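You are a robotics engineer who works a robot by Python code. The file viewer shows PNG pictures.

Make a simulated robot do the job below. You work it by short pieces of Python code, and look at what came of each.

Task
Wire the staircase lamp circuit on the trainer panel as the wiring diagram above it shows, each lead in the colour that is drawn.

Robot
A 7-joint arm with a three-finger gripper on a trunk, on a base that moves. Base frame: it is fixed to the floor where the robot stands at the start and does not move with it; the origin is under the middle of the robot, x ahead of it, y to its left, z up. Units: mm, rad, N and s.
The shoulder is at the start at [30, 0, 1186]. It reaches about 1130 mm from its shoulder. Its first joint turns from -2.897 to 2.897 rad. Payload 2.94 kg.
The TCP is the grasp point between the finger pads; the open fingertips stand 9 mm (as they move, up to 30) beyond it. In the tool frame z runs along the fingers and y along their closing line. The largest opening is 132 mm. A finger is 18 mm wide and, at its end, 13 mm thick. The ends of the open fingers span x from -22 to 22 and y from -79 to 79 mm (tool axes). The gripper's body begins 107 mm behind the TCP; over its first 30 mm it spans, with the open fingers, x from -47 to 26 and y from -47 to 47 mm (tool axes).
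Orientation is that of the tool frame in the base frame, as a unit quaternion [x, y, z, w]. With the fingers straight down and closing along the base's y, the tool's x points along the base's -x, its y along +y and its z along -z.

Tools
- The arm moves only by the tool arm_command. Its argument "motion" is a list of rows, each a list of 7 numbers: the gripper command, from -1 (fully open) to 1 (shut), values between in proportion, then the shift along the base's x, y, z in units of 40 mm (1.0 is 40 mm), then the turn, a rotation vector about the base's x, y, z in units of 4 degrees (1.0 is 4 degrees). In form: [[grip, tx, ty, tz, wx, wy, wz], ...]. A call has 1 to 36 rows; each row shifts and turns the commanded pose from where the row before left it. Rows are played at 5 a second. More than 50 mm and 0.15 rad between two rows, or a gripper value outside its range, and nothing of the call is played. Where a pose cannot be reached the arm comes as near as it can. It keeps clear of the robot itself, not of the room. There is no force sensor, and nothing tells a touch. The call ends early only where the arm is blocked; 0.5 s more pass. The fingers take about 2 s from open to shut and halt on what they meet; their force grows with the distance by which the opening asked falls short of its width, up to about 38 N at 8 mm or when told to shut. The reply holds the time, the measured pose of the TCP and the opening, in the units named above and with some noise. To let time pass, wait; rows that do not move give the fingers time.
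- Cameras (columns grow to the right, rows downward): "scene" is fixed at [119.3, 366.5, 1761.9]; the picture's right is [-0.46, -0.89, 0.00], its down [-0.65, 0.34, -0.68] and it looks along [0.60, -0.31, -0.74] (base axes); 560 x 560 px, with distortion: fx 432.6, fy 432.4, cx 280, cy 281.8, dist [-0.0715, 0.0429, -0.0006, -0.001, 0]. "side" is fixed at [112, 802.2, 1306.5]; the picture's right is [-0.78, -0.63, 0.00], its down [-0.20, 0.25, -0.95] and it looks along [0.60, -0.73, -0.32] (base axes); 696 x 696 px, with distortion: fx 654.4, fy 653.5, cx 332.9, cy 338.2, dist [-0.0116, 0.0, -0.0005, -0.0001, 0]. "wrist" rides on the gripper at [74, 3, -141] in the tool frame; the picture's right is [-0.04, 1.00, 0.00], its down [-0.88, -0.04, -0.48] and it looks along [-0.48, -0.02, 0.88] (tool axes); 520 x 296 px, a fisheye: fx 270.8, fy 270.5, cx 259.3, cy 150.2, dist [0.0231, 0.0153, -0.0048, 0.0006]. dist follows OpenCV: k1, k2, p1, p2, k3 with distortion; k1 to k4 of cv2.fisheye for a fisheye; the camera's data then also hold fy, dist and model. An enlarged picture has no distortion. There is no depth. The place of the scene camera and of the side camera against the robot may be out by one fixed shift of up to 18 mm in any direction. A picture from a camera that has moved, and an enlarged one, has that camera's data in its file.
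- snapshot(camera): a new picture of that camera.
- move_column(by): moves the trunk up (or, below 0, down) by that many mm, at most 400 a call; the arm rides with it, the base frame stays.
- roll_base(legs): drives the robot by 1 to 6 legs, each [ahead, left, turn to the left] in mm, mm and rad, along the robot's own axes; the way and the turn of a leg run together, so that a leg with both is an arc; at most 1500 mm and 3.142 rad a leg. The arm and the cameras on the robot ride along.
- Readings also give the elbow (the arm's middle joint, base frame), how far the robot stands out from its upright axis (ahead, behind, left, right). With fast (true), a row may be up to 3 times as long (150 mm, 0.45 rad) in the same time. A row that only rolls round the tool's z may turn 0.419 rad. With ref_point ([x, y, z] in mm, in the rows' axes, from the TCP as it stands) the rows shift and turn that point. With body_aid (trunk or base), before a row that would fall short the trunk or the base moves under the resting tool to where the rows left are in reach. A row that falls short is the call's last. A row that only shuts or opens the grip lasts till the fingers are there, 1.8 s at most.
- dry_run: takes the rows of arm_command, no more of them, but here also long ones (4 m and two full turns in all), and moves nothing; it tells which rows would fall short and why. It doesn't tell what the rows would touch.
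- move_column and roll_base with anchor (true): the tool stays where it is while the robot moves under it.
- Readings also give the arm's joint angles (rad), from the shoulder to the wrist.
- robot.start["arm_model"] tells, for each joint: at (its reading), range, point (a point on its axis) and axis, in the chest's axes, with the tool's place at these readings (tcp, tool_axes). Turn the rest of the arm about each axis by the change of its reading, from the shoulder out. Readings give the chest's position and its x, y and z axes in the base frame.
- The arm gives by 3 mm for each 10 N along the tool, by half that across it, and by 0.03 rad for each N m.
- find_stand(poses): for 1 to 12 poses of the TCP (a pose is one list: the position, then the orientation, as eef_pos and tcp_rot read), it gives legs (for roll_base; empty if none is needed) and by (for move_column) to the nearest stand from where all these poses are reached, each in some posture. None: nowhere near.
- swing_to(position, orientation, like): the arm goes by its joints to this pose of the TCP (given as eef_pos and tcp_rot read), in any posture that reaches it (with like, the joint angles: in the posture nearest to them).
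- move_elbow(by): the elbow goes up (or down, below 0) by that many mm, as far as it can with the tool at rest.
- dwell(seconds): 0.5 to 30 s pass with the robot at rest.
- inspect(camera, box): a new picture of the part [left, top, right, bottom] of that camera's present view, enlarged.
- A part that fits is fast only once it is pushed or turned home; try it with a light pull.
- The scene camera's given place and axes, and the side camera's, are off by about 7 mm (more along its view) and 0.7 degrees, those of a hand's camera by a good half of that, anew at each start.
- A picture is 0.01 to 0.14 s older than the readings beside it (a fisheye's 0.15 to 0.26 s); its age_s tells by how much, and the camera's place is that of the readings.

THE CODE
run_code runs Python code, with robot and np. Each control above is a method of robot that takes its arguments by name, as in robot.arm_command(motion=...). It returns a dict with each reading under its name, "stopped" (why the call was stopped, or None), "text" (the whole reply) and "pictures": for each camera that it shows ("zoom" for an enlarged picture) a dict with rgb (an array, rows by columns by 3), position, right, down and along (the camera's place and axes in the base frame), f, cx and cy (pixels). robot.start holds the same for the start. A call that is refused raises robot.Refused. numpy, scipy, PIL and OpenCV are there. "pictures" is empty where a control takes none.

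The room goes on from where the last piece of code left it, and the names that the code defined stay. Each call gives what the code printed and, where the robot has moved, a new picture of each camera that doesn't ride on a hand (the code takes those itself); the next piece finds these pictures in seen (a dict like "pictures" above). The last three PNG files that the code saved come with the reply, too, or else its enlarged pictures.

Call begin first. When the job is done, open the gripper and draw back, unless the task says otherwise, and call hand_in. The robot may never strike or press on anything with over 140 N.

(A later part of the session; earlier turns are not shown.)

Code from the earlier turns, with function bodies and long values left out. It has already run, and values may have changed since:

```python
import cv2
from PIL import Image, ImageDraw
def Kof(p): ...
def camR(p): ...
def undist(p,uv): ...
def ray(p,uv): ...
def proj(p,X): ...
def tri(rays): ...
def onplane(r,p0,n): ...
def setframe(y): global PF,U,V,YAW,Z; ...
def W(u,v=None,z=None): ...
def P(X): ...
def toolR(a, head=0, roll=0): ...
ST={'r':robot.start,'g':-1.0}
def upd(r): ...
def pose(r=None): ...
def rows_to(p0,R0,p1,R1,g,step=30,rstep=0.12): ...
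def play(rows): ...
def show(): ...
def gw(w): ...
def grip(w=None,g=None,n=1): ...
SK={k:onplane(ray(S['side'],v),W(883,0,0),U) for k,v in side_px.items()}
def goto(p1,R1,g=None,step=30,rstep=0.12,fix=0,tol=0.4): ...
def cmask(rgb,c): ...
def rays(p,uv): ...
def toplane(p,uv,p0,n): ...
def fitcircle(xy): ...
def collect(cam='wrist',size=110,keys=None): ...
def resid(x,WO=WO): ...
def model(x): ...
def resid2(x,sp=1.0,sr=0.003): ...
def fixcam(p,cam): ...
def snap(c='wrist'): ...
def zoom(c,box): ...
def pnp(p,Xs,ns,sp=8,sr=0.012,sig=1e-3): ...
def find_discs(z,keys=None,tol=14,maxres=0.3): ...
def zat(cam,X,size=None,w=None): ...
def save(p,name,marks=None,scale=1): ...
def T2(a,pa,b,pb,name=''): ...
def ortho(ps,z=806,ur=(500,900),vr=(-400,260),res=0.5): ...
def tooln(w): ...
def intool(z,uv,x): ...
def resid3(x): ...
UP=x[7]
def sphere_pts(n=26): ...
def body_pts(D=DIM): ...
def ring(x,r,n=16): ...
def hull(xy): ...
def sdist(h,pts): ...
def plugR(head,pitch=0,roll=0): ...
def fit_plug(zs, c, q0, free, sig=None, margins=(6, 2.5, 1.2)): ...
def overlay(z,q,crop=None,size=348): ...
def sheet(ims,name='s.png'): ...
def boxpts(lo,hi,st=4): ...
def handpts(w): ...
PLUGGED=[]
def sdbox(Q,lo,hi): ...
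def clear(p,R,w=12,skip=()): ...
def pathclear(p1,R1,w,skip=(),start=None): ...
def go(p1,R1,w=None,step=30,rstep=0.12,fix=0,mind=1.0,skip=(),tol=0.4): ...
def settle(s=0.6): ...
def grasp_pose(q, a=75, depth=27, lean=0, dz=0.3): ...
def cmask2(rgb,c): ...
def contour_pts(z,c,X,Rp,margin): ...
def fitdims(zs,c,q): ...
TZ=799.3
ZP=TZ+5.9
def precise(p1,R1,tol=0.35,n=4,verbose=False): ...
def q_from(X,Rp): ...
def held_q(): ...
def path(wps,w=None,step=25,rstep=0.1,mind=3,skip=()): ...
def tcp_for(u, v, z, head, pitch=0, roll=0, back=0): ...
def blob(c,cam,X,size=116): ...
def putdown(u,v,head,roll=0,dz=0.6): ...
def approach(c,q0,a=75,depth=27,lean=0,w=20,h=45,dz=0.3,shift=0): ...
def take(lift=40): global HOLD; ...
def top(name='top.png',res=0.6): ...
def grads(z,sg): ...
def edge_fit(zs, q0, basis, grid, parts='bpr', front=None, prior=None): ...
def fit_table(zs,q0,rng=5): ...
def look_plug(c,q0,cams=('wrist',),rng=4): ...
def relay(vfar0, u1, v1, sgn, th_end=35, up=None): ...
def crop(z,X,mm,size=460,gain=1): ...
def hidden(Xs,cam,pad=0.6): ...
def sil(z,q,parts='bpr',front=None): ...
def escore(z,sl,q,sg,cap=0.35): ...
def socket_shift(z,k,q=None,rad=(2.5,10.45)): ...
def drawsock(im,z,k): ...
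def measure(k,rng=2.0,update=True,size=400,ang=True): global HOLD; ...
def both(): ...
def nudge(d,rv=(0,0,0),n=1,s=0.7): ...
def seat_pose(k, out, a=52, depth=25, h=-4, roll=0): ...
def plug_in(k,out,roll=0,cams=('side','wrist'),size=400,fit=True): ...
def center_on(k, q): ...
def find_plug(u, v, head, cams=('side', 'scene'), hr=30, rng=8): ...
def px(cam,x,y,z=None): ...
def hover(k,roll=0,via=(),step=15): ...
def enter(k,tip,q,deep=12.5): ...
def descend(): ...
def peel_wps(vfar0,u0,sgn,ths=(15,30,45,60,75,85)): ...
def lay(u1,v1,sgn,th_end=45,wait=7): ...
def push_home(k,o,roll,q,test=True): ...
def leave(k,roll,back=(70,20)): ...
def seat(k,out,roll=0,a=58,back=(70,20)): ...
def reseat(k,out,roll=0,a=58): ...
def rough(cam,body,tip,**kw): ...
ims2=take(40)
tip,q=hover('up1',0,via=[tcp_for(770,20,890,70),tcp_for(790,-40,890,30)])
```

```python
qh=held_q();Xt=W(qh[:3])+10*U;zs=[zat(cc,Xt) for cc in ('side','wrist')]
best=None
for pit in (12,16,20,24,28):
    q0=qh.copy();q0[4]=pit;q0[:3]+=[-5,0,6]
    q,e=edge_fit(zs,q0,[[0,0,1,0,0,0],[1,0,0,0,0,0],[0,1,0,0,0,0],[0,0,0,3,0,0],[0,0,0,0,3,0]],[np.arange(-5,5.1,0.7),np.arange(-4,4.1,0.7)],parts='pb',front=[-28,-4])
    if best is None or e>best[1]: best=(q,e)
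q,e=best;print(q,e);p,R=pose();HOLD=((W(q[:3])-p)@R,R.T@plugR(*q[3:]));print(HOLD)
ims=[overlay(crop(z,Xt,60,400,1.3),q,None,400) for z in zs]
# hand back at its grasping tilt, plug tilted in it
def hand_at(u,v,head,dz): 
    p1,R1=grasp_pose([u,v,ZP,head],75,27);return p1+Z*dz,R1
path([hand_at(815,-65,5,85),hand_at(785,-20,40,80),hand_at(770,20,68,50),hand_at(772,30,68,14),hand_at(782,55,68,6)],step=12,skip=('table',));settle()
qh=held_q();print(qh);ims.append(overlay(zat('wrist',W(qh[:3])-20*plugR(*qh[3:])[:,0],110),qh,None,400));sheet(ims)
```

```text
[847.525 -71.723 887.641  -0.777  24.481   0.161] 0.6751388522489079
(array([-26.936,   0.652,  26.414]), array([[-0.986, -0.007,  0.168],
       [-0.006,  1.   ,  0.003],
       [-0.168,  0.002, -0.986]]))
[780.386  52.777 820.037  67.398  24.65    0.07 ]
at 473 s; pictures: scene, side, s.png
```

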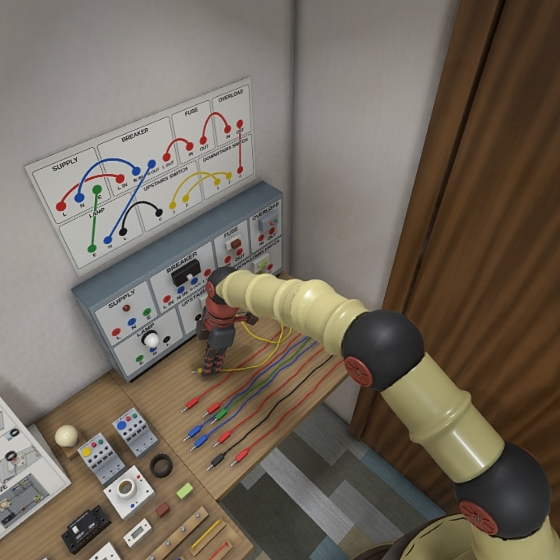

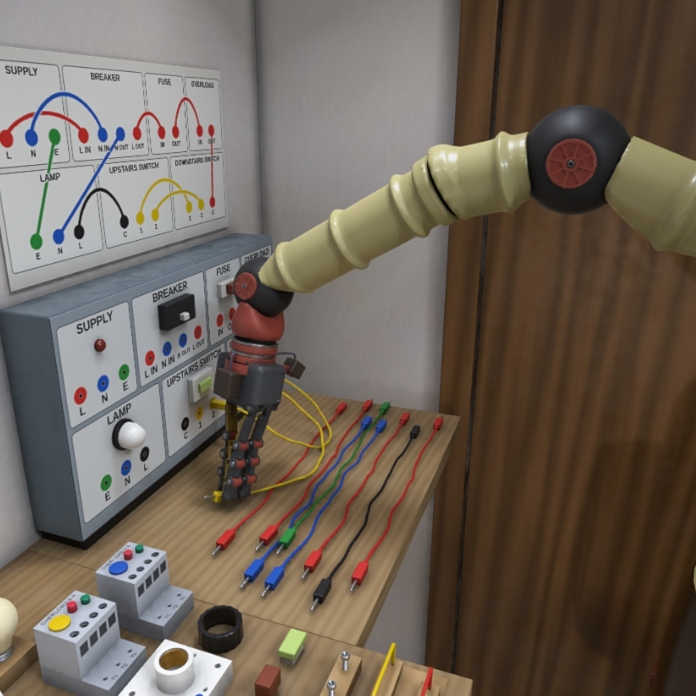

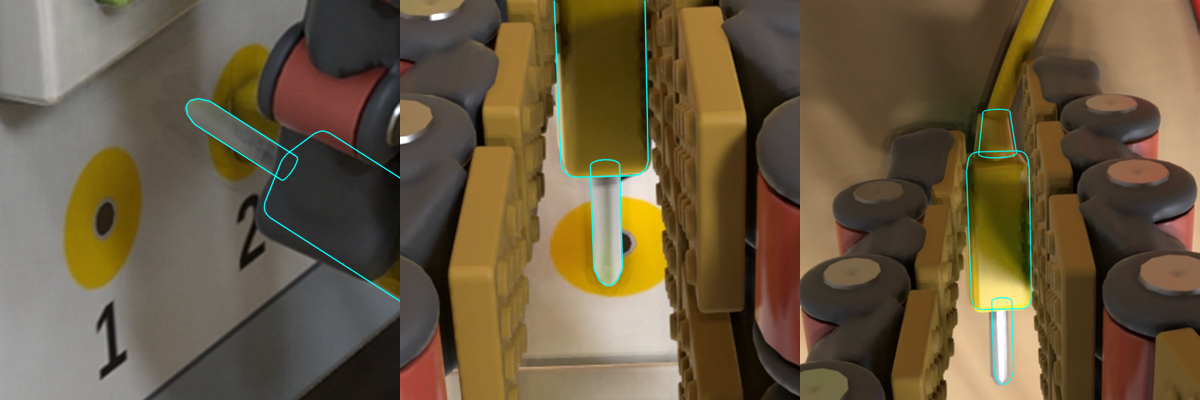

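```python
nudge([0,0,-2]);grip(21,n=2);settle(0.6);p,R=pose();go(p+Z*40,R,step=8,skip=('table',));settle()
q,ims=find_plug(775,40,68,cams=('wrist',),hr=20,rng=6)
q,z=approach('y',q,a=75,depth=27,w=21,h=35)
sheet(ims+[overlay(zat('wrist',W(q[:3])-25*plugR(q[3])[:,0],110),q,None,350)])
```

```text
found [785.3  58.1 805.2  59.2   0.    0. ] 0.7
seen [784.397  58.035 805.2    59.018   0.      0.   ] 0.68 0
seen [784.298  58.322 805.2    59.192   0.      0.   ] 0.66 0
at 483 s; pictures: scene, side, s.png
```

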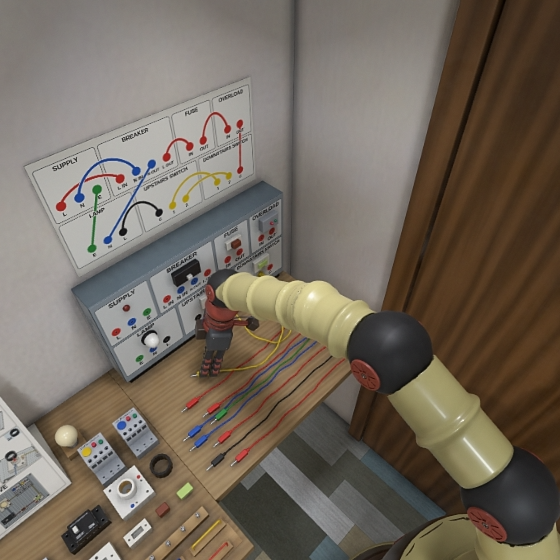

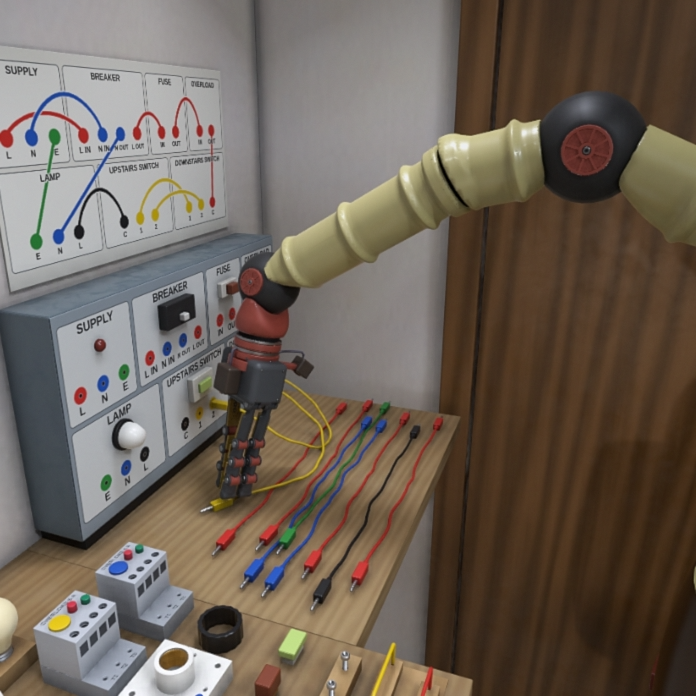

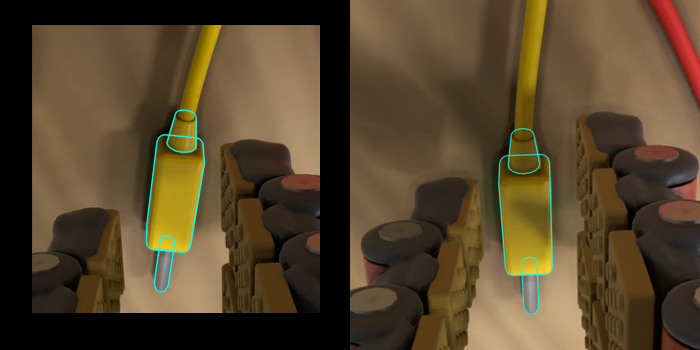

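```python
def descend():
    c,q,a,depth,lean,dz,shift=ST['ap']
    p1,R1=grasp_pose(q,a,depth,lean,dz);p1=p1+R1[:,1]*shift
    cl=pathclear(p1,R1,ST['r']['grip_width'],('table',))
    if cl[1]<1: raise Exception('too close %s'%(cl,))
    p,R=pose();play(rows_to(p,R,p1+Z*12,R1,ST['g'],3)+rows_to(p1+Z*12,R1,p1,R1,ST['g'],2));settle(0.6)
    q2,e,n,zs=look_plug(c,q,rng=3);p,R=pose();y=(W(q2[:3])-15*plugR(q2[3])[:,0]-p)@R[:,1];print('down err',P(p-p1).round(1),'y',round(y,1),'fit',round(e,2))
    if (p-p1)[2]>2.6 or e<0.45:
        sheet([overlay(zs[0],q2,None,460)]);raise Exception('fingers not down')
    if abs(y)>1.5: nudge(P(R[:,1])*y*[1,1,0])
descend();ims2=take(40)
tip,q=hover('up1',0,via=[tcp_for(780,20,890,45),tcp_for(795,-40,890,20)])
def hsheet(ims2): Image.fromarray(np.vstack([np.hstack(ims2+[ST['raw'][2]]),np.hstack(ST['ims'])])).resize((990,660),Image.LANCZOS).save('s.png')
hsheet(ims2)
```

```text
down err [-1.9  0.2  0.4] y -2.1 fit 0.64
before [784.649  58.343 805.2    59.038   0.      0.   ] 0.63 0
grip 12.0
grip 12.0 held [-27.077   0.     35.648] [-0.966  0.     0.259]
clear at 14 in [('rockU', 3.1), ('swU', 4.1), ('brk', 9.4)]
sock shift [-0.13  0.25] 0.87 | fit 0.26 d [-1.36  0.03 -1.16 -0.32  0.26] | tip-socket [-11.05   2.01  -0.64] ang [-0.4 -0. ]
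at 496 s; pictures: scene, side, s.png
```

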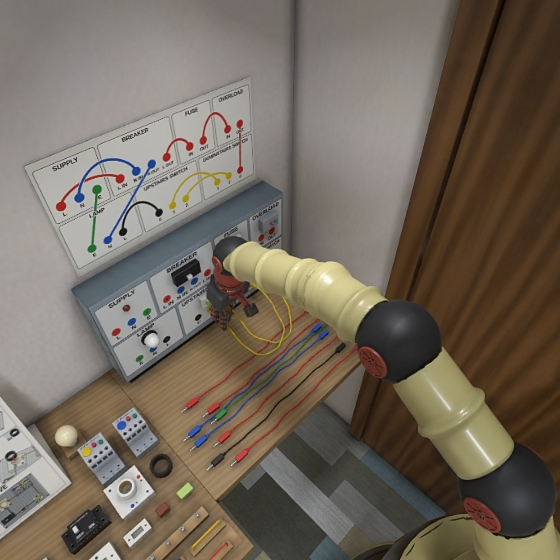

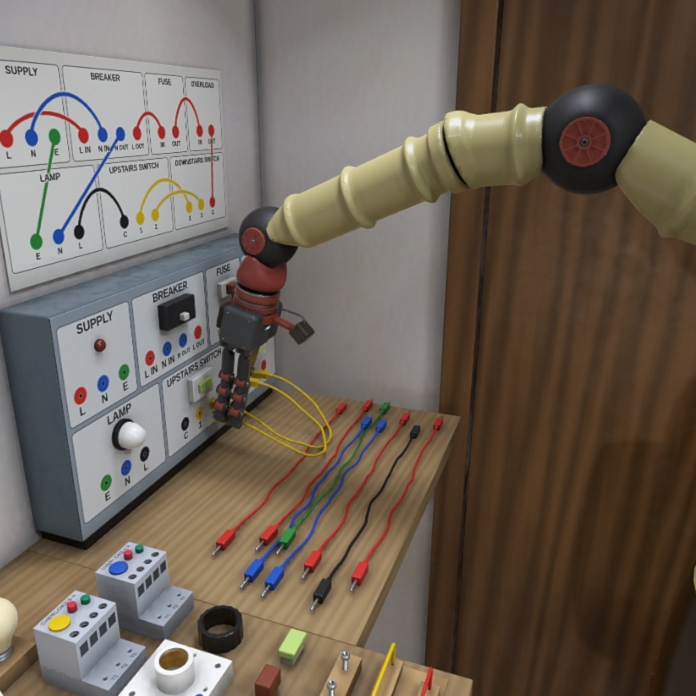

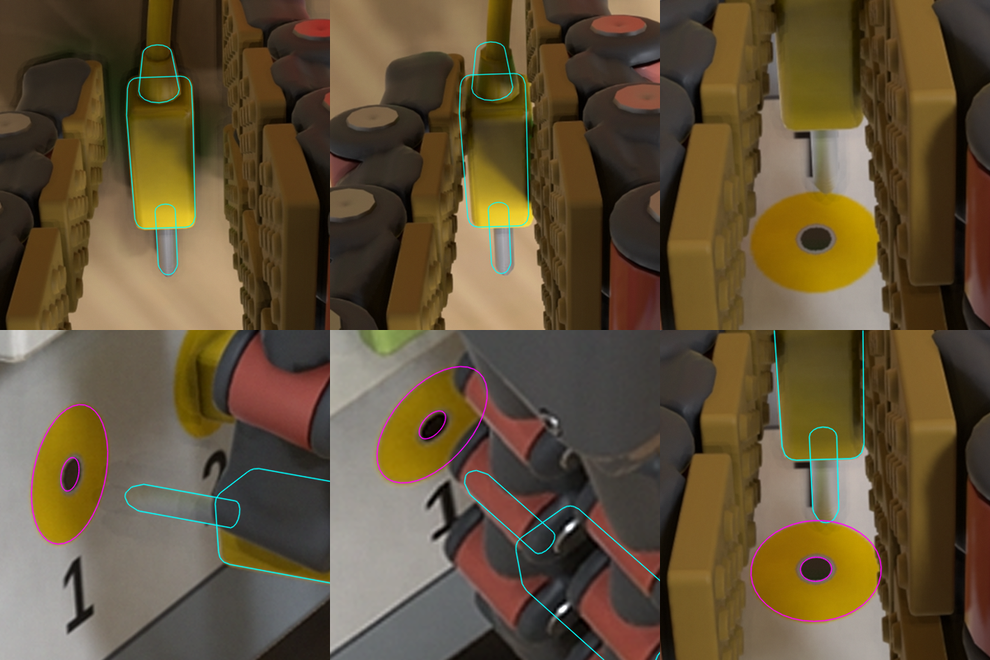

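```python
tip,q=enter('up1',tip,q)
seat('up1',18-tip[0],roll=0);ims=ST['ims']
reseat('up2',0.8,0)
sheet([ims[0],ims[2],ST['ims'][0],ST['ims'][2]])
```

```text
sock shift [0.05 0.56] 0.86 | fit 0.38 d [ 0.63  0.18 -0.86  0.    0.  ] | tip-socket [-2.48 -0.9  -0.8 ] ang [-0.4 -0. ]
sock shift [-0.06 -0.06] 0.86 | fit 0.38 d [0.73 0.03 0.43 0.   0.  ] | tip-socket [-2.61 -0.27  0.23] ang [-0.4 -0. ]
clear [('rockU', 3.8), ('swU', 4.8), ('brk', 9.9)]
cmd 7.6 read [ 7.365  0.361 -1.5  ]
sock shift [0.56 1.29] 0.92 | fit 0.38 d [ 0.56 -0.14  1.35  0.    0.  ] | tip-socket [ 5.21 -0.05 -0.11] ang [-0.5 -0.2]
cmd 15.1 read [14.104  0.084 -1.3  ]
sock shift [-0.24 -1.22] 0.92 | fit 0.28 d [-0.15  0.36  1.43  0.    0.  ] | tip-socket [11.3   0.06  0.27] ang [-0.6 -0.1]
seat clear [('plug_up2', 5.8), ('swU', 6.2), ('panel', 6.3)]
up1 proud by 6.84 ang [-0.9  0.5  1.1] fit 0.45
y 1.3 grip 12.2 push (commanded, read) [(6.3, 2.7), (8.8, 4.9), (11.3, 6.1), (4.1, 5.9), (11.8, 6.2), (6.3, 6.1)]
up1 proud by -0.71 ang [-1.1  0.7  0.7] fit 0.71
up2 proud by 0.46 ang [-0.6  1.1  0.2] fit 0.48
y 2.2 grip 12.2 push (commanded, read) [(2.8, 0.1), (5.8, 0.6), (0.3, 0.5)]
up2 proud by 0.37 ang [-1.4 -0.6  0.2] fit 0.76
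at 543 s; pictures: scene, side, s.png
```

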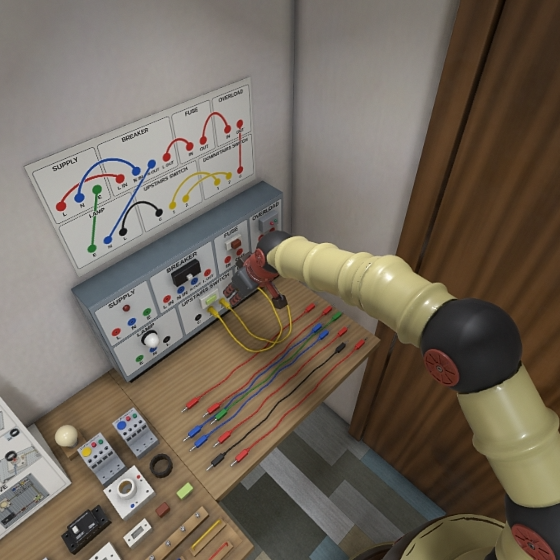

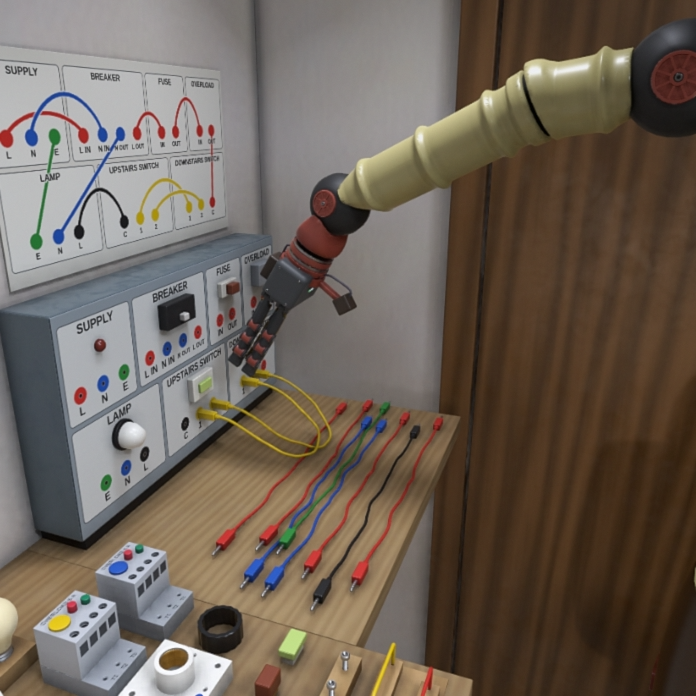

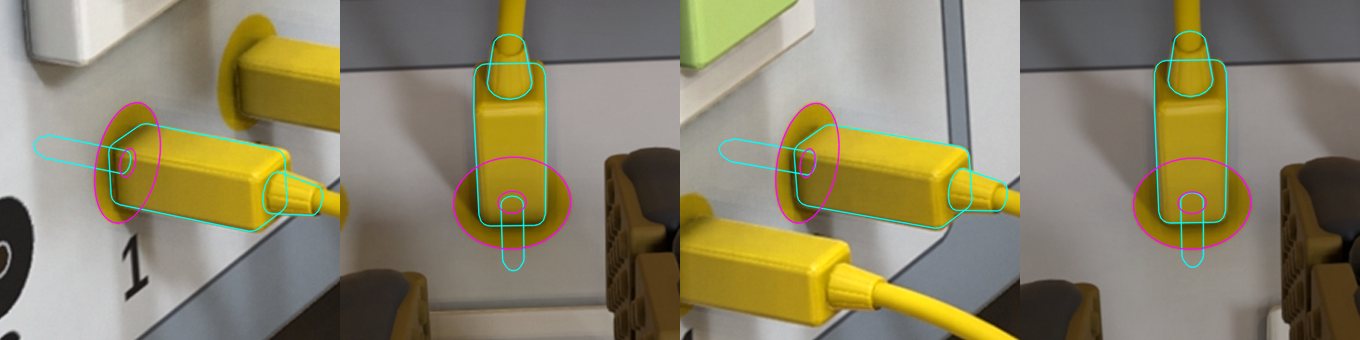

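```python
go(W(700,-250,1000),toolR(70,-40));go(W(725,-290,940),toolR(75,-90))
q,z=approach('r',[730,-325,ZP,-90,0,0],a=73,depth=27,w=20,h=40)
descend();ims2=take(35)
for k in ('dnC','oOUT'): print(k,[(ro,[clear(*tcp_for(UP-d,*P(SK[k])[1:],0,roll=ro))[0] for d in (6,9)]) for ro in (-10,0,10,20)])
path([tcp_for(690,-335,ZP+50,-98),tcp_for(640,-335,ZP+75,-103),tcp_for(620,-310,ZP+130,-103,pitch=5,roll=8)],step=10);settle()
ims2.append(cv2.resize(zoom('side',[200,370,420,590])['rgb'],(400,400)));sheet(ims2)
```

```text
seen [ 730.325 -322.578  805.2    -90.105    0.       0.   ] 0.68 0
seen [ 731.149 -322.309  805.2    -90.144    0.       0.   ] 0.67 0
down err [ 0.9 -0.3  0.4] y -1.2 fit 0.64
before [ 731.24  -321.136  805.2    -90.206    0.       0.   ] 0.66 0
grip 11.8
grip 11.8 held [-24.566   0.     37.271] [-0.954  0.     0.299]
dnC [(-10, [('swD', 5.1), ('swD', 7.9)]), (0, [('rockD', 4.2), ('rockD', 7.0)]), (10, [('swD', 3.8), ('swD', 6.8)]), (20, [('swD', 3.8), ('swD', 6.8)])]
oOUT [(-10, [('ovbtn', -3.3), ('ovbtn', -1.2)]), (0, [('ovbtn', -4.2), ('ovbtn', -2.0)]), (10, [('ovbtn', -5.0), ('ovbtn', -2.9)]), (20, [('ovbtn', -5.9), ('ovbtn', -3.2)])]
at 565 s; pictures: scene, side, s.png
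```

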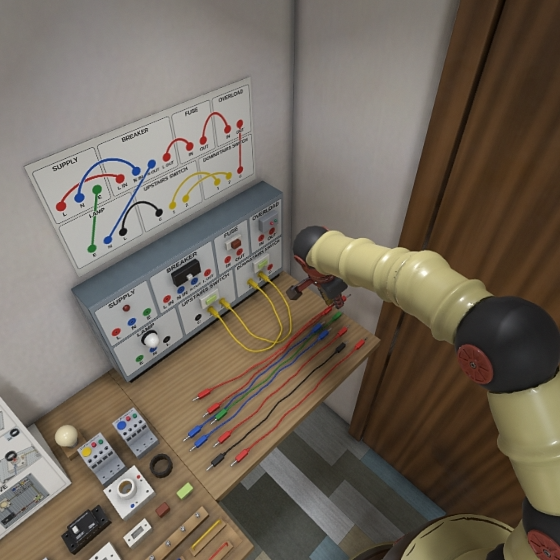

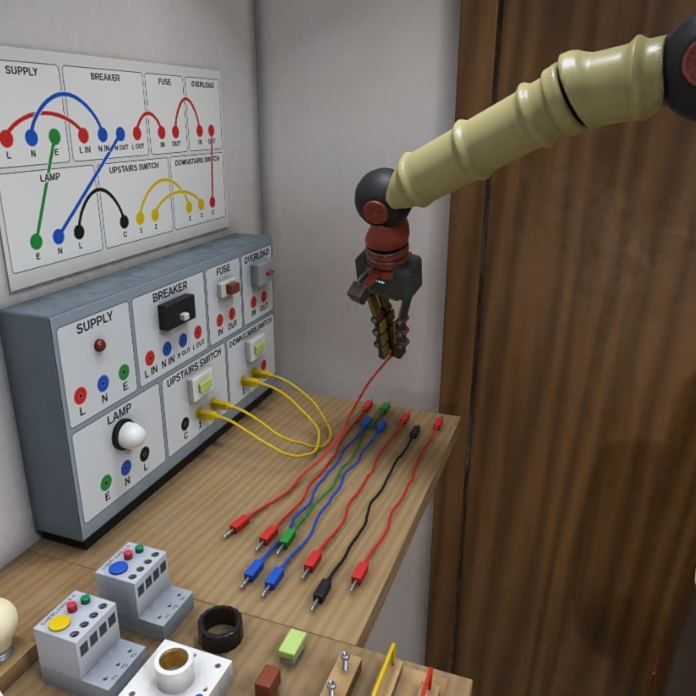

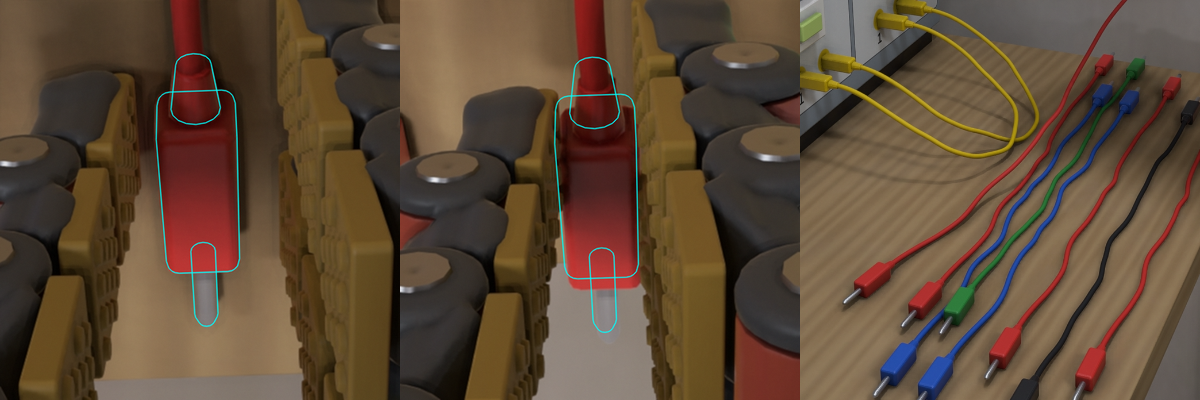

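```python
def lay2(u1,v1,h,sgn=-1,th_end=48,wait=7):
    # far plug's wire exit ends at u1,v1 with its pin heading h; the hand keeps heading 90*sgn
    e=np.array([np.cos(np.radians(h)),np.sin(np.radians(h))]);G=np.array([u1,v1]);hd=90*sgn
    T=G+56*e+[-8,sgn*40]
    path([tcp_for(*T,ZP+450,hd,pitch=20,roll=-sgn*35,back=38)],step=6);settle(wait)
    zt=TZ+422
    path([tcp_for(*T,zt+3,hd,pitch=20,roll=-sgn*33,back=38),tcp_for(*(T-15*e),zt-6,hd,pitch=20,roll=-sgn*33,back=38),tcp_for(*(T-50*e+[3,0]),zt-24,hd,pitch=20,roll=-sgn*28,back=38)],step=6)
    path([tcp_for(*(G-e*372*np.cos(np.radians(th))),ZP+372*np.sin(np.radians(th)),hd+(h-180-hd if sgn<0 else h+180-360-hd)*(75-th)/40,pitch=th*0.25,roll=-sgn*th*0.3,back=38) for th in np.linspace(75,th_end,5)],step=15)
def lift_off(u0,vfar0,sgn):
    hd=90*sgn
    path([tcp_for(u0,vfar0+sgn*10,ZP+400,hd,pitch=20,roll=-sgn*38,back=38),tcp_for(u0,vfar0,ZP+452,hd,pitch=20,roll=-sgn*40,back=38)],step=7)
print(px('side',238,524))
path([tcp_for(640,-255,ZP+200,-100,pitch=8,roll=15,back=38),tcp_for(680,-150,ZP+295,-95,pitch=12,roll=25,back=38)]+peel_wps(50,715,-1,(75,85)),step=20)
lift_off(715,50,-1)
lay2(770,5,72)
tip,q=hover('dnC',0,via=[tcp_for(740,-280,1030,-60),tcp_for(800,-300,970,-25),tcp_for(815,-296,910,-5)]);both()
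```

```text
[731.726  79.705 805.2  ]
clear at 14 in [('rockD', 2.2), ('swD', 2.7), ('ovbtn', 7.1)]
sock shift [ 0.32 -0.01] 0.94 | fit 0.43 d [ 0.73  0.55  0.41 -0.54  0.3 ] | tip-socket [-9.97  1.77 -0.56] ang [-0.4  0.4]
at 599 s; pictures: scene, side, s.png
```

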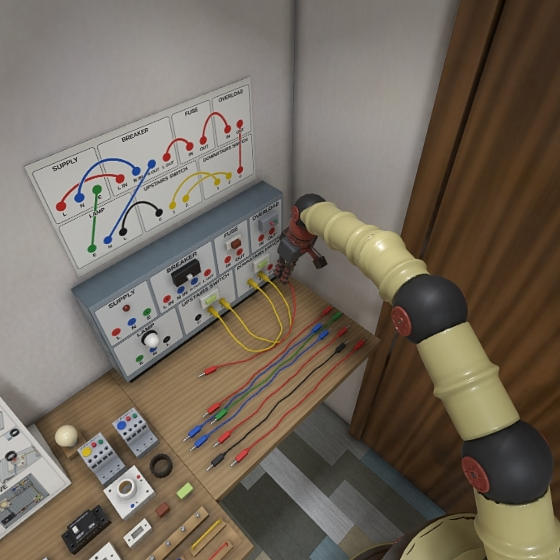

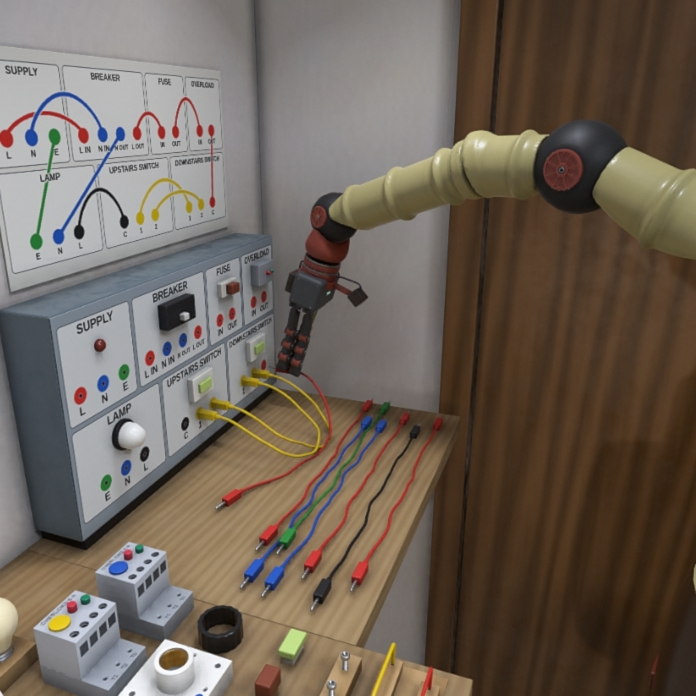

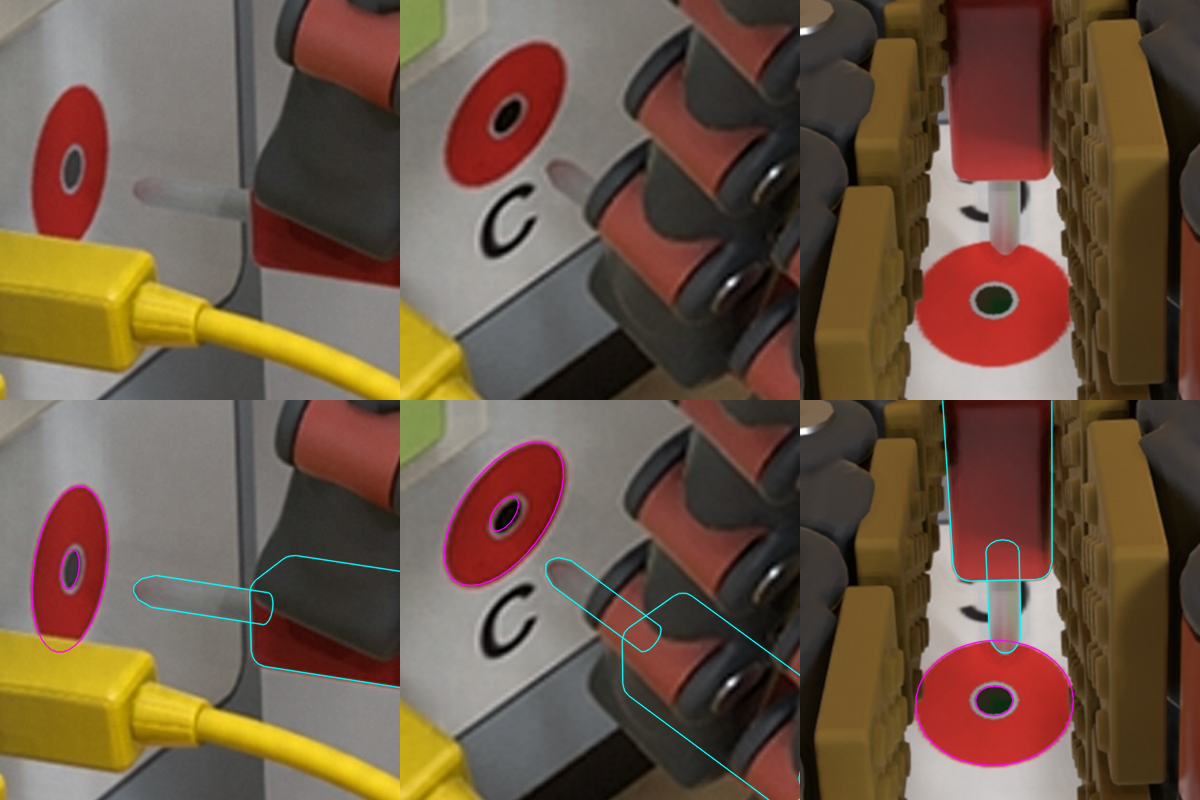

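```python
tip,q=enter('dnC',tip,q)
seat('dnC',18-tip[0],roll=0);ims0=ST['ims']
q,ims=rough('side',(233,497),(216,508))
go(W(740,-150,1010),toolR(70,20));go(W(745,0,940),toolR(75,q[3]))
q,z=approach('r',q,a=75,depth=27.5,w=21,h=40)
sheet([ims0[0],ims0[2],cv2.resize(ims[1],(340,340)),overlay(zat('wrist',W(q[:3])-25*plugR(q[3])[:,0],110),q,None,340)])
```

```text
sock shift [ 1.05 -0.89] 0.89 | fit 0.56 d [ 0.32 -0.43  0.19  0.    0.  ] | tip-socket [-1.58  0.01 -0.07] ang [-0.4  0.4]
clear [('rockD', 4.8), ('swD', 5.3), ('ovbtn', 8.7)]
cmd 6.6 read [ 7.116 -0.084  0.9  ]
sock shift [-0.28  0.46] 0.95 | fit 0.4 d [-0.13  0.07 -0.56  0.    0.  ] | tip-socket [ 5.29 -0.05  0.04] ang [-0.4  0.2]
cmd 14.1 read [13.484 -1.188  1.6  ]
sock shift [ 1.46 -0.05] 0.75 | fit 0.37 d [ 0.15  0.63 -1.06  0.    0.  ] | tip-socket [11.77 -0.58 -0.09] ang [-0.4 -0.1]
seat clear [('plug_dn2', 5.8), ('swD', 6.2), ('panel', 6.3)]
dnC proud by 6.01 ang [-0.7  0.  -0.7] fit 0.54
y -0.3 grip 12.0 push (commanded, read) [(5.7, 2.0), (8.2, 5.1), (10.7, 5.5), (3.5, 5.3), (11.2, 5.6), (5.7, 5.5)]
dnC proud by 0.23 ang [-1.3 -0.3  1. ] fit 0.73
found [774.   40.6 805.2  76.    0.    0. ] 0.75
seen [773.616  39.19  805.2    76.082   0.      0.   ] 0.67 0
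seen [774.05   40.978 805.2    75.842   0.      0.   ] 0.65 0
at 637 s; pictures: scene, side, s.png
```

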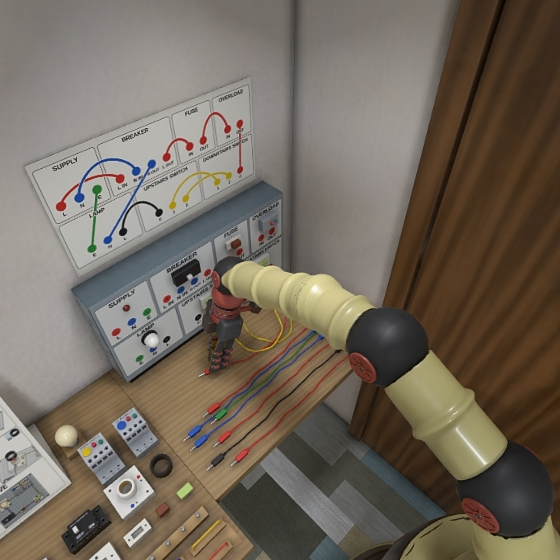

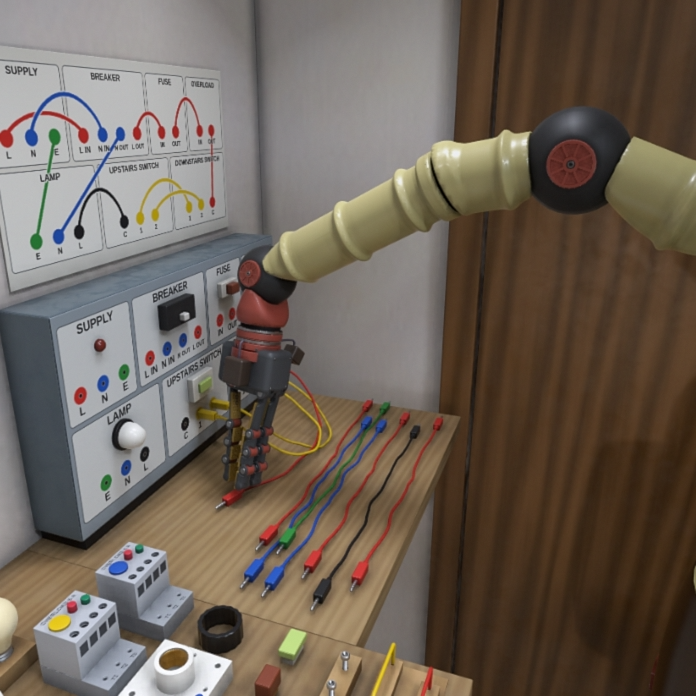

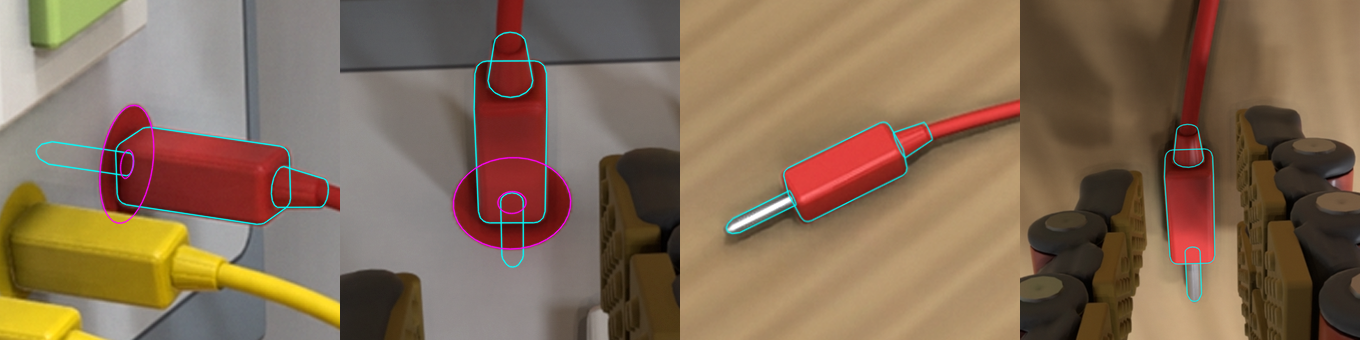

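```python
descend();ims2=take(40)
k='oOUT';print([(ro,[clear(*tcp_for(UP-d,*P(SK[k])[1:],0,roll=ro))[0] for d in (6,9,13)]) for ro in (0,-10,-20,-30,-40)])
tip,q=hover('oOUT',0,via=[tcp_for(720,-50,900,60),tcp_for(700,-150,970,35),tcp_for(740,-270,1010,10)]);hsheet(ims2)
```

```text
down err [-1.7 -0.2  0.4] y -1.4 fit 0.65
before [773.513  39.832 805.2    76.207   0.      0.   ] 0.65 0
grip 12.1
grip 12.1 held [-25.657   0.     35.851] [-0.967  0.     0.253]
[(0, [('ovbtn', -4.9), ('ovbtn', -2.9), ('ovbtn', 0.3)]), (-10, [('ovbtn', -5.2), ('ovbtn', -2.5), ('ovbtn', 0.5)]), (-20, [('ovbtn', -3.1), ('ovbtn', -1.9), ('ovbtn', 1.3)]), (-30, [('ovl', 0.9), ('ovl', 3.3), ('ovbtn', 5.0)]), (-40, [('ovl', 2.2), ('ovl', 4.8), ('ovl', 8.7)])]
clear at 14 in [('ovbtn', -4.9), ('ovl', -2.6), ('panel', 9.3)]
sock shift [-0.3  -0.47] 0.86 | fit 0.48 d [ 1.16 -0.3  -0.06 -0.8   0.51] | tip-socket [-7.02 -0.59  0.18] ang [-0.8  0.5]
at 652 s; pictures: scene, side, s.png
```

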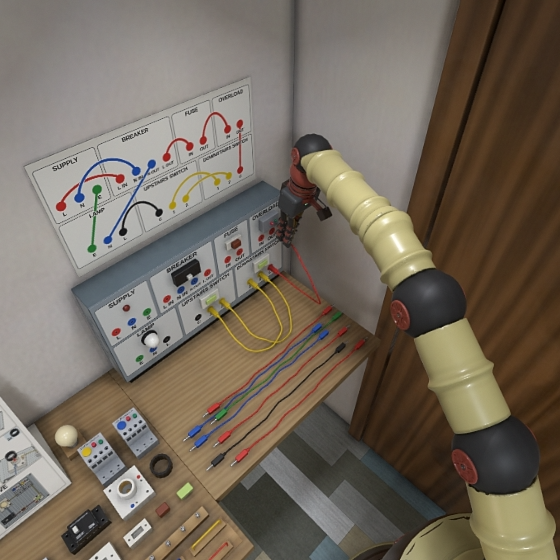

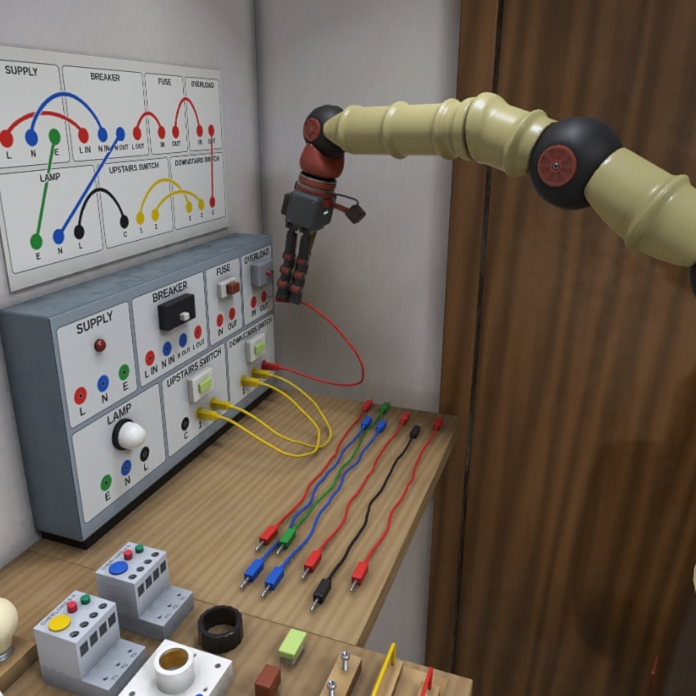

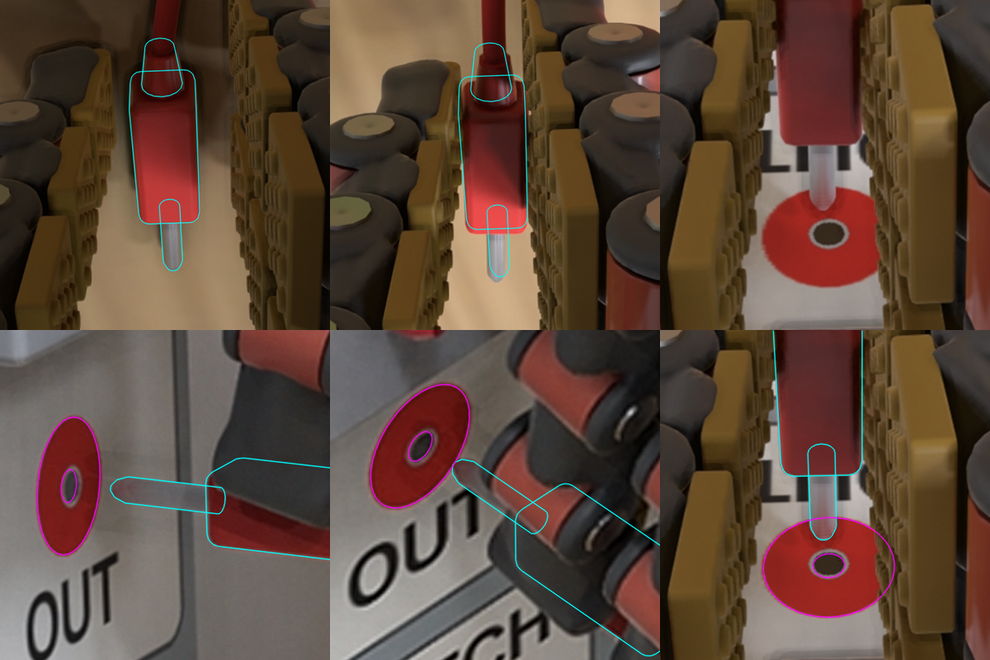

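```python
def wrist_err(ks):
    # true camera place = given + e, from several sockets
    w=snap();A=[];b=[];used=[]
    for k in ks:
        xy=proj(w,SK[k])[0]
        if not(25<xy[0]<495 and 20<xy[1]<276) or k in PLUGGED: continue
        if hidden(SK[k][None],w['position'],4)[0] and k!=ks[0]: continue
        z=zat('wrist',SK[k],70,w);sh,s=socket_shift(z,k,held_q() if k==ks[0] else None)
        if s<0.7: continue
        d=SK[k]+sh[0]*V+sh[1]*Z-z['position'];d/=np.linalg.norm(d);M=np.eye(3)-np.outer(d,d);A.append(M);b.append(-M@(sh[0]*V+sh[1]*Z));used.append(k)
    A=np.vstack(A+[np.eye(3)*0.08]);b=np.concatenate(b+[np.zeros(3)]);e=np.linalg.lstsq(A,b,rcond=None)[0]
    print('  wrist err',P(e).round(2),used,round(float(np.std(A@e-b)),2));return e
e=wrist_err(['oOUT','oIN','fOUT','fIN','LOUT'])
p,R=pose();HT=(HOLD[0]-e@R,HOLD[1].copy());print(HT[0])
sv,sz=P(SK['oOUT'])[1:]
go(*tcp_for(UP-26,sv,sz,0,roll=-38),step=3,rstep=0.06);settle(1)
e=wrist_err(['oOUT','oIN','fOUT','fIN','LOUT']);p,R=pose();print('tip by wrist alone',P(p+e+R@(HT[0]+18*HT[1][:,0])-SK['oOUT']))
tip,q=measure('oOUT',update=False,ang=False);both()
```

```text
wrist err [-0.14  0.28  0.9 ] ['oOUT', 'fOUT', 'fIN', 'LOUT'] 0.04
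[-26.674  -0.573  37.108]
  wrist err [-0.03  0.6  -0.12] ['oOUT', 'fOUT', 'fIN'] 0.07
tip by wrist alone [-4.966  0.871 -0.513]
sock shift [-0.59  0.36] 0.79 | fit 0.35 d [-0.99  0.72 -0.52  0.    0.  ] | tip-socket [-6.06  1.76 -0.36] ang [0.1 0.1]
at 656 s; pictures: scene, side, s.png
```

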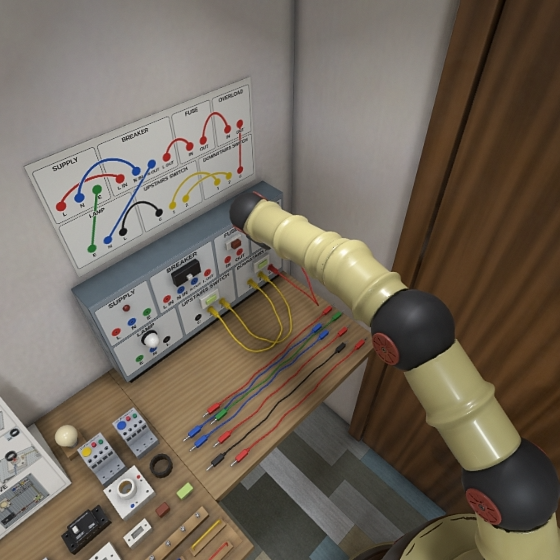

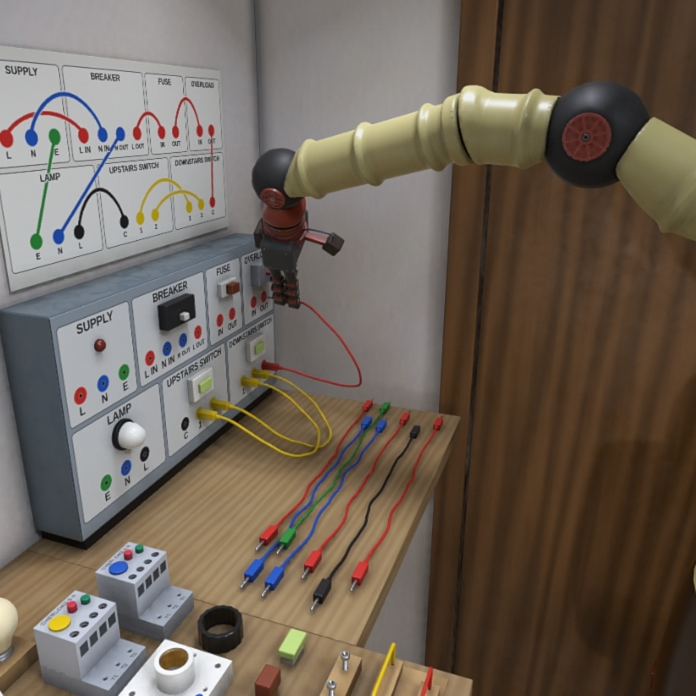

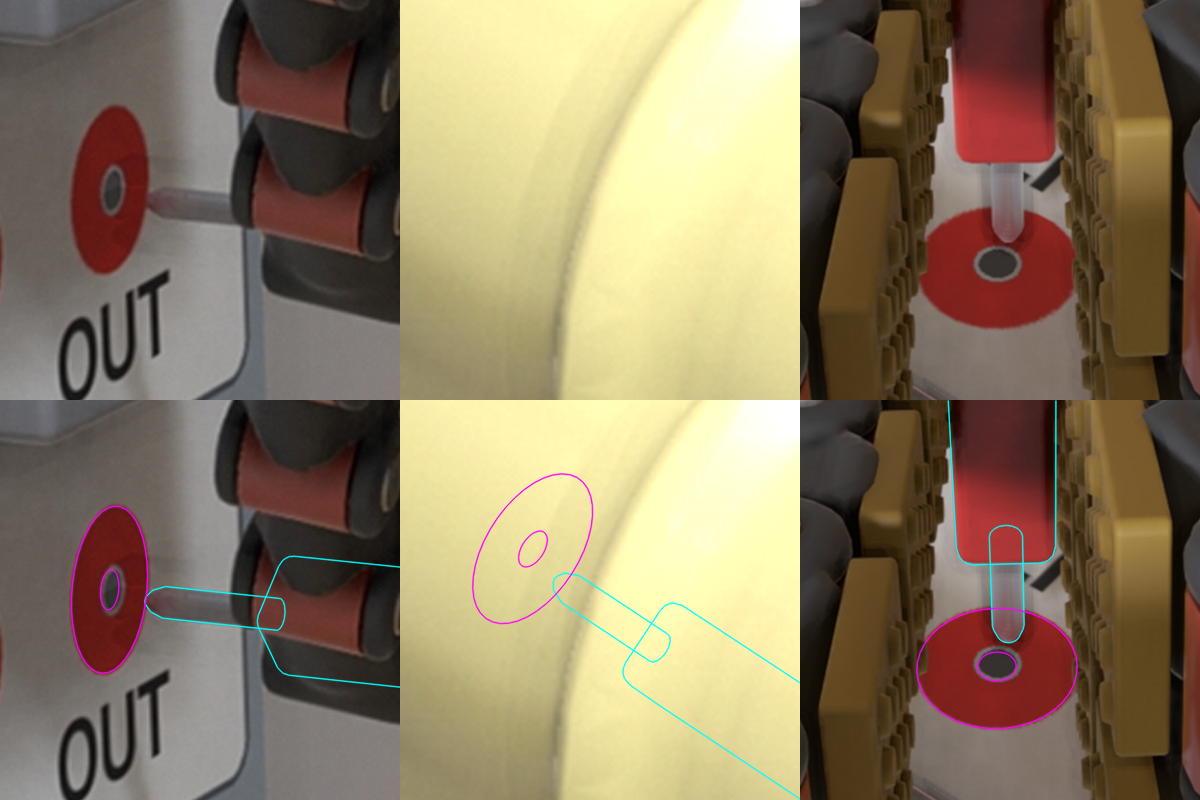

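```python
tip,q=measure('oOUT',ang=False)
tip,q=enter('oOUT',tip,q,deep=11.5);both()
for a in (58,52,46): print(a,clear(*seat_pose('oOUT',0,a,roll=-38),w=20))
```

```text
sock shift [-0.6   0.36] 0.79 | fit 0.35 d [-1.    0.73 -0.52  0.    0.  ] | tip-socket [-6.08  1.77 -0.36] ang [0.1 0.1]
sock shift [0.06 0.08] 0.77 | fit 0.38 d [1.03 0.44 0.04 0.   0.  ] | tip-socket [-3.76  0.    0.47] ang [0.1 0.1]
clear [('ovl', 3.0), ('ovbtn', 5.3), ('panel', 13.0)]
cmd 8.8 read [ 8.007 -0.581 -0.5  ]
sock shift [-0.94 -0.39] 0.81 | fit 0.36 d [1.2  0.26 0.4  0.   0.  ] | tip-socket [ 5.32 -0.09 -0.06] ang [ 0.2 -0.2]
cmd 15.3 read [14.589 -1.018 -0.1  ]
sock shift [-0.46 -1.55] 0.74 | fit 0.16 d [-4.86  3.02  4.2   0.    0.  ] | tip-socket [5.93 2.41 4.19] ang [ 0.4 -0.2]
58 [('panel', 6.3), ('ovl', 8.9), ('ovbtn', 9.3)]
52 [('panel', 7.7), ('ovl', 10.7), ('ovbtn', 12.9)]
46 [('panel', 9.2), ('ovl', 11.9), ('ovbtn', 16.3)]
at 663 s; pictures: scene, side, s.png
```

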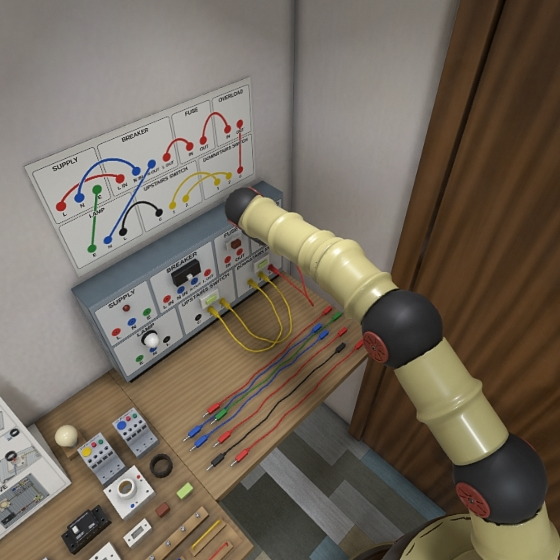

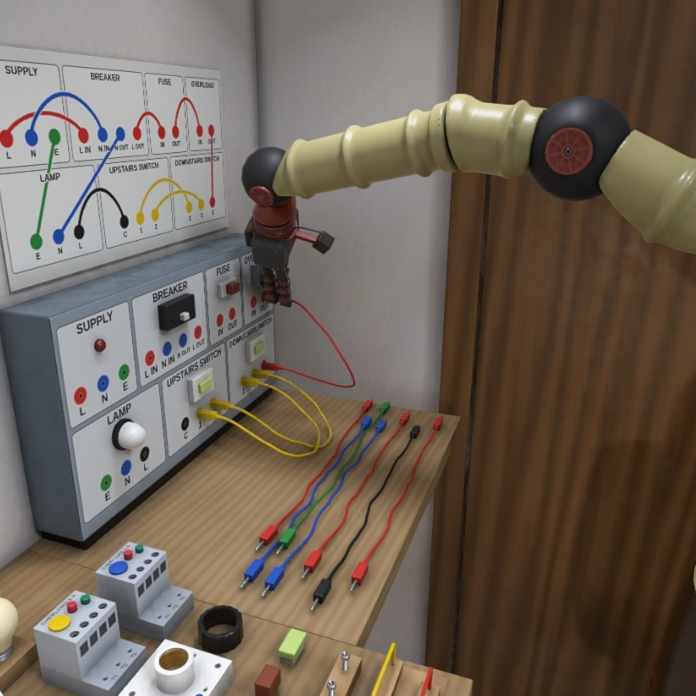

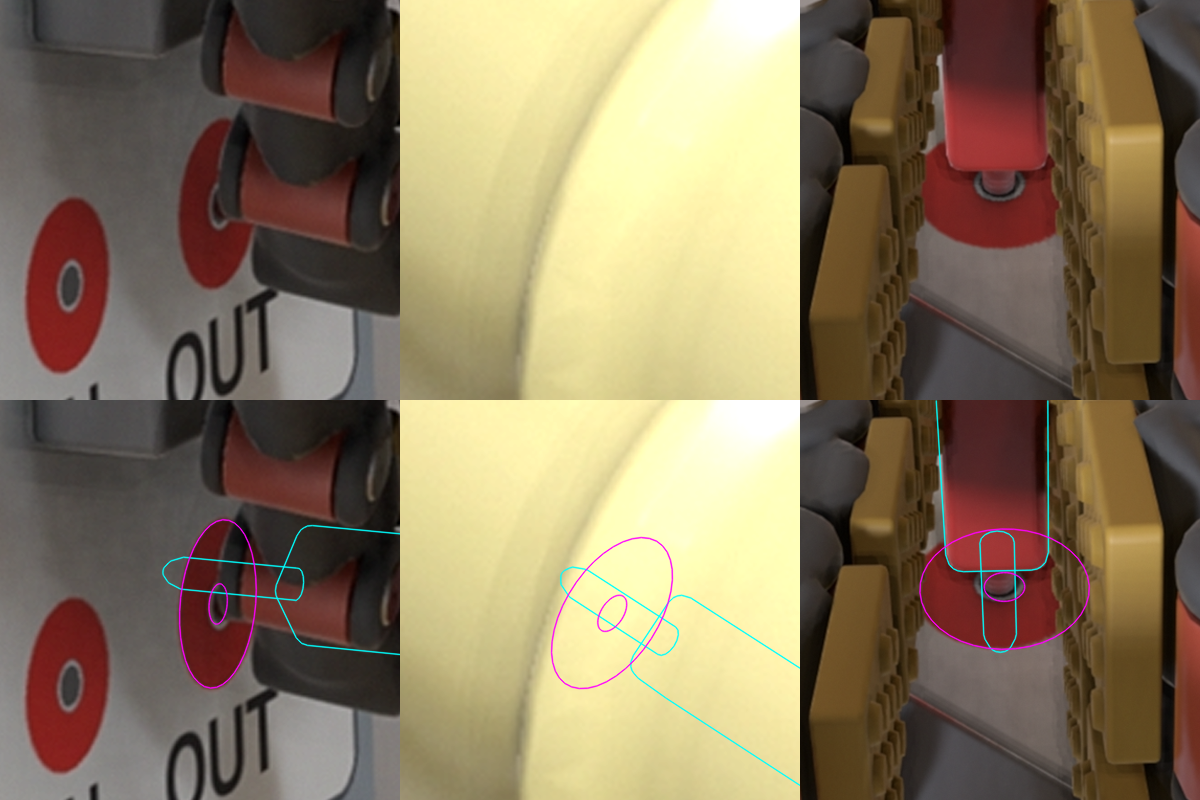

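```python
seat('oOUT',7,roll=-38,a=55)
```

```text
seat clear [('panel', 7.0), ('ovl', 9.9), ('ovbtn', 11.2)]
oOUT proud by 7.7 ang [ -0.7   3.8 -34.5] fit 0.59
y 0.9 grip 11.9 push (commanded, read) [(7.2, 4.2), (9.7, 6.7), (12.2, 7.6), (5.0, 7.3), (12.7, 7.6), (7.2, 7.4)]
oOUT proud by 0.66 ang [ -0.5   1.3 -35.3] fit 0.51
at 685 s; pictures: scene, side, s.png
```

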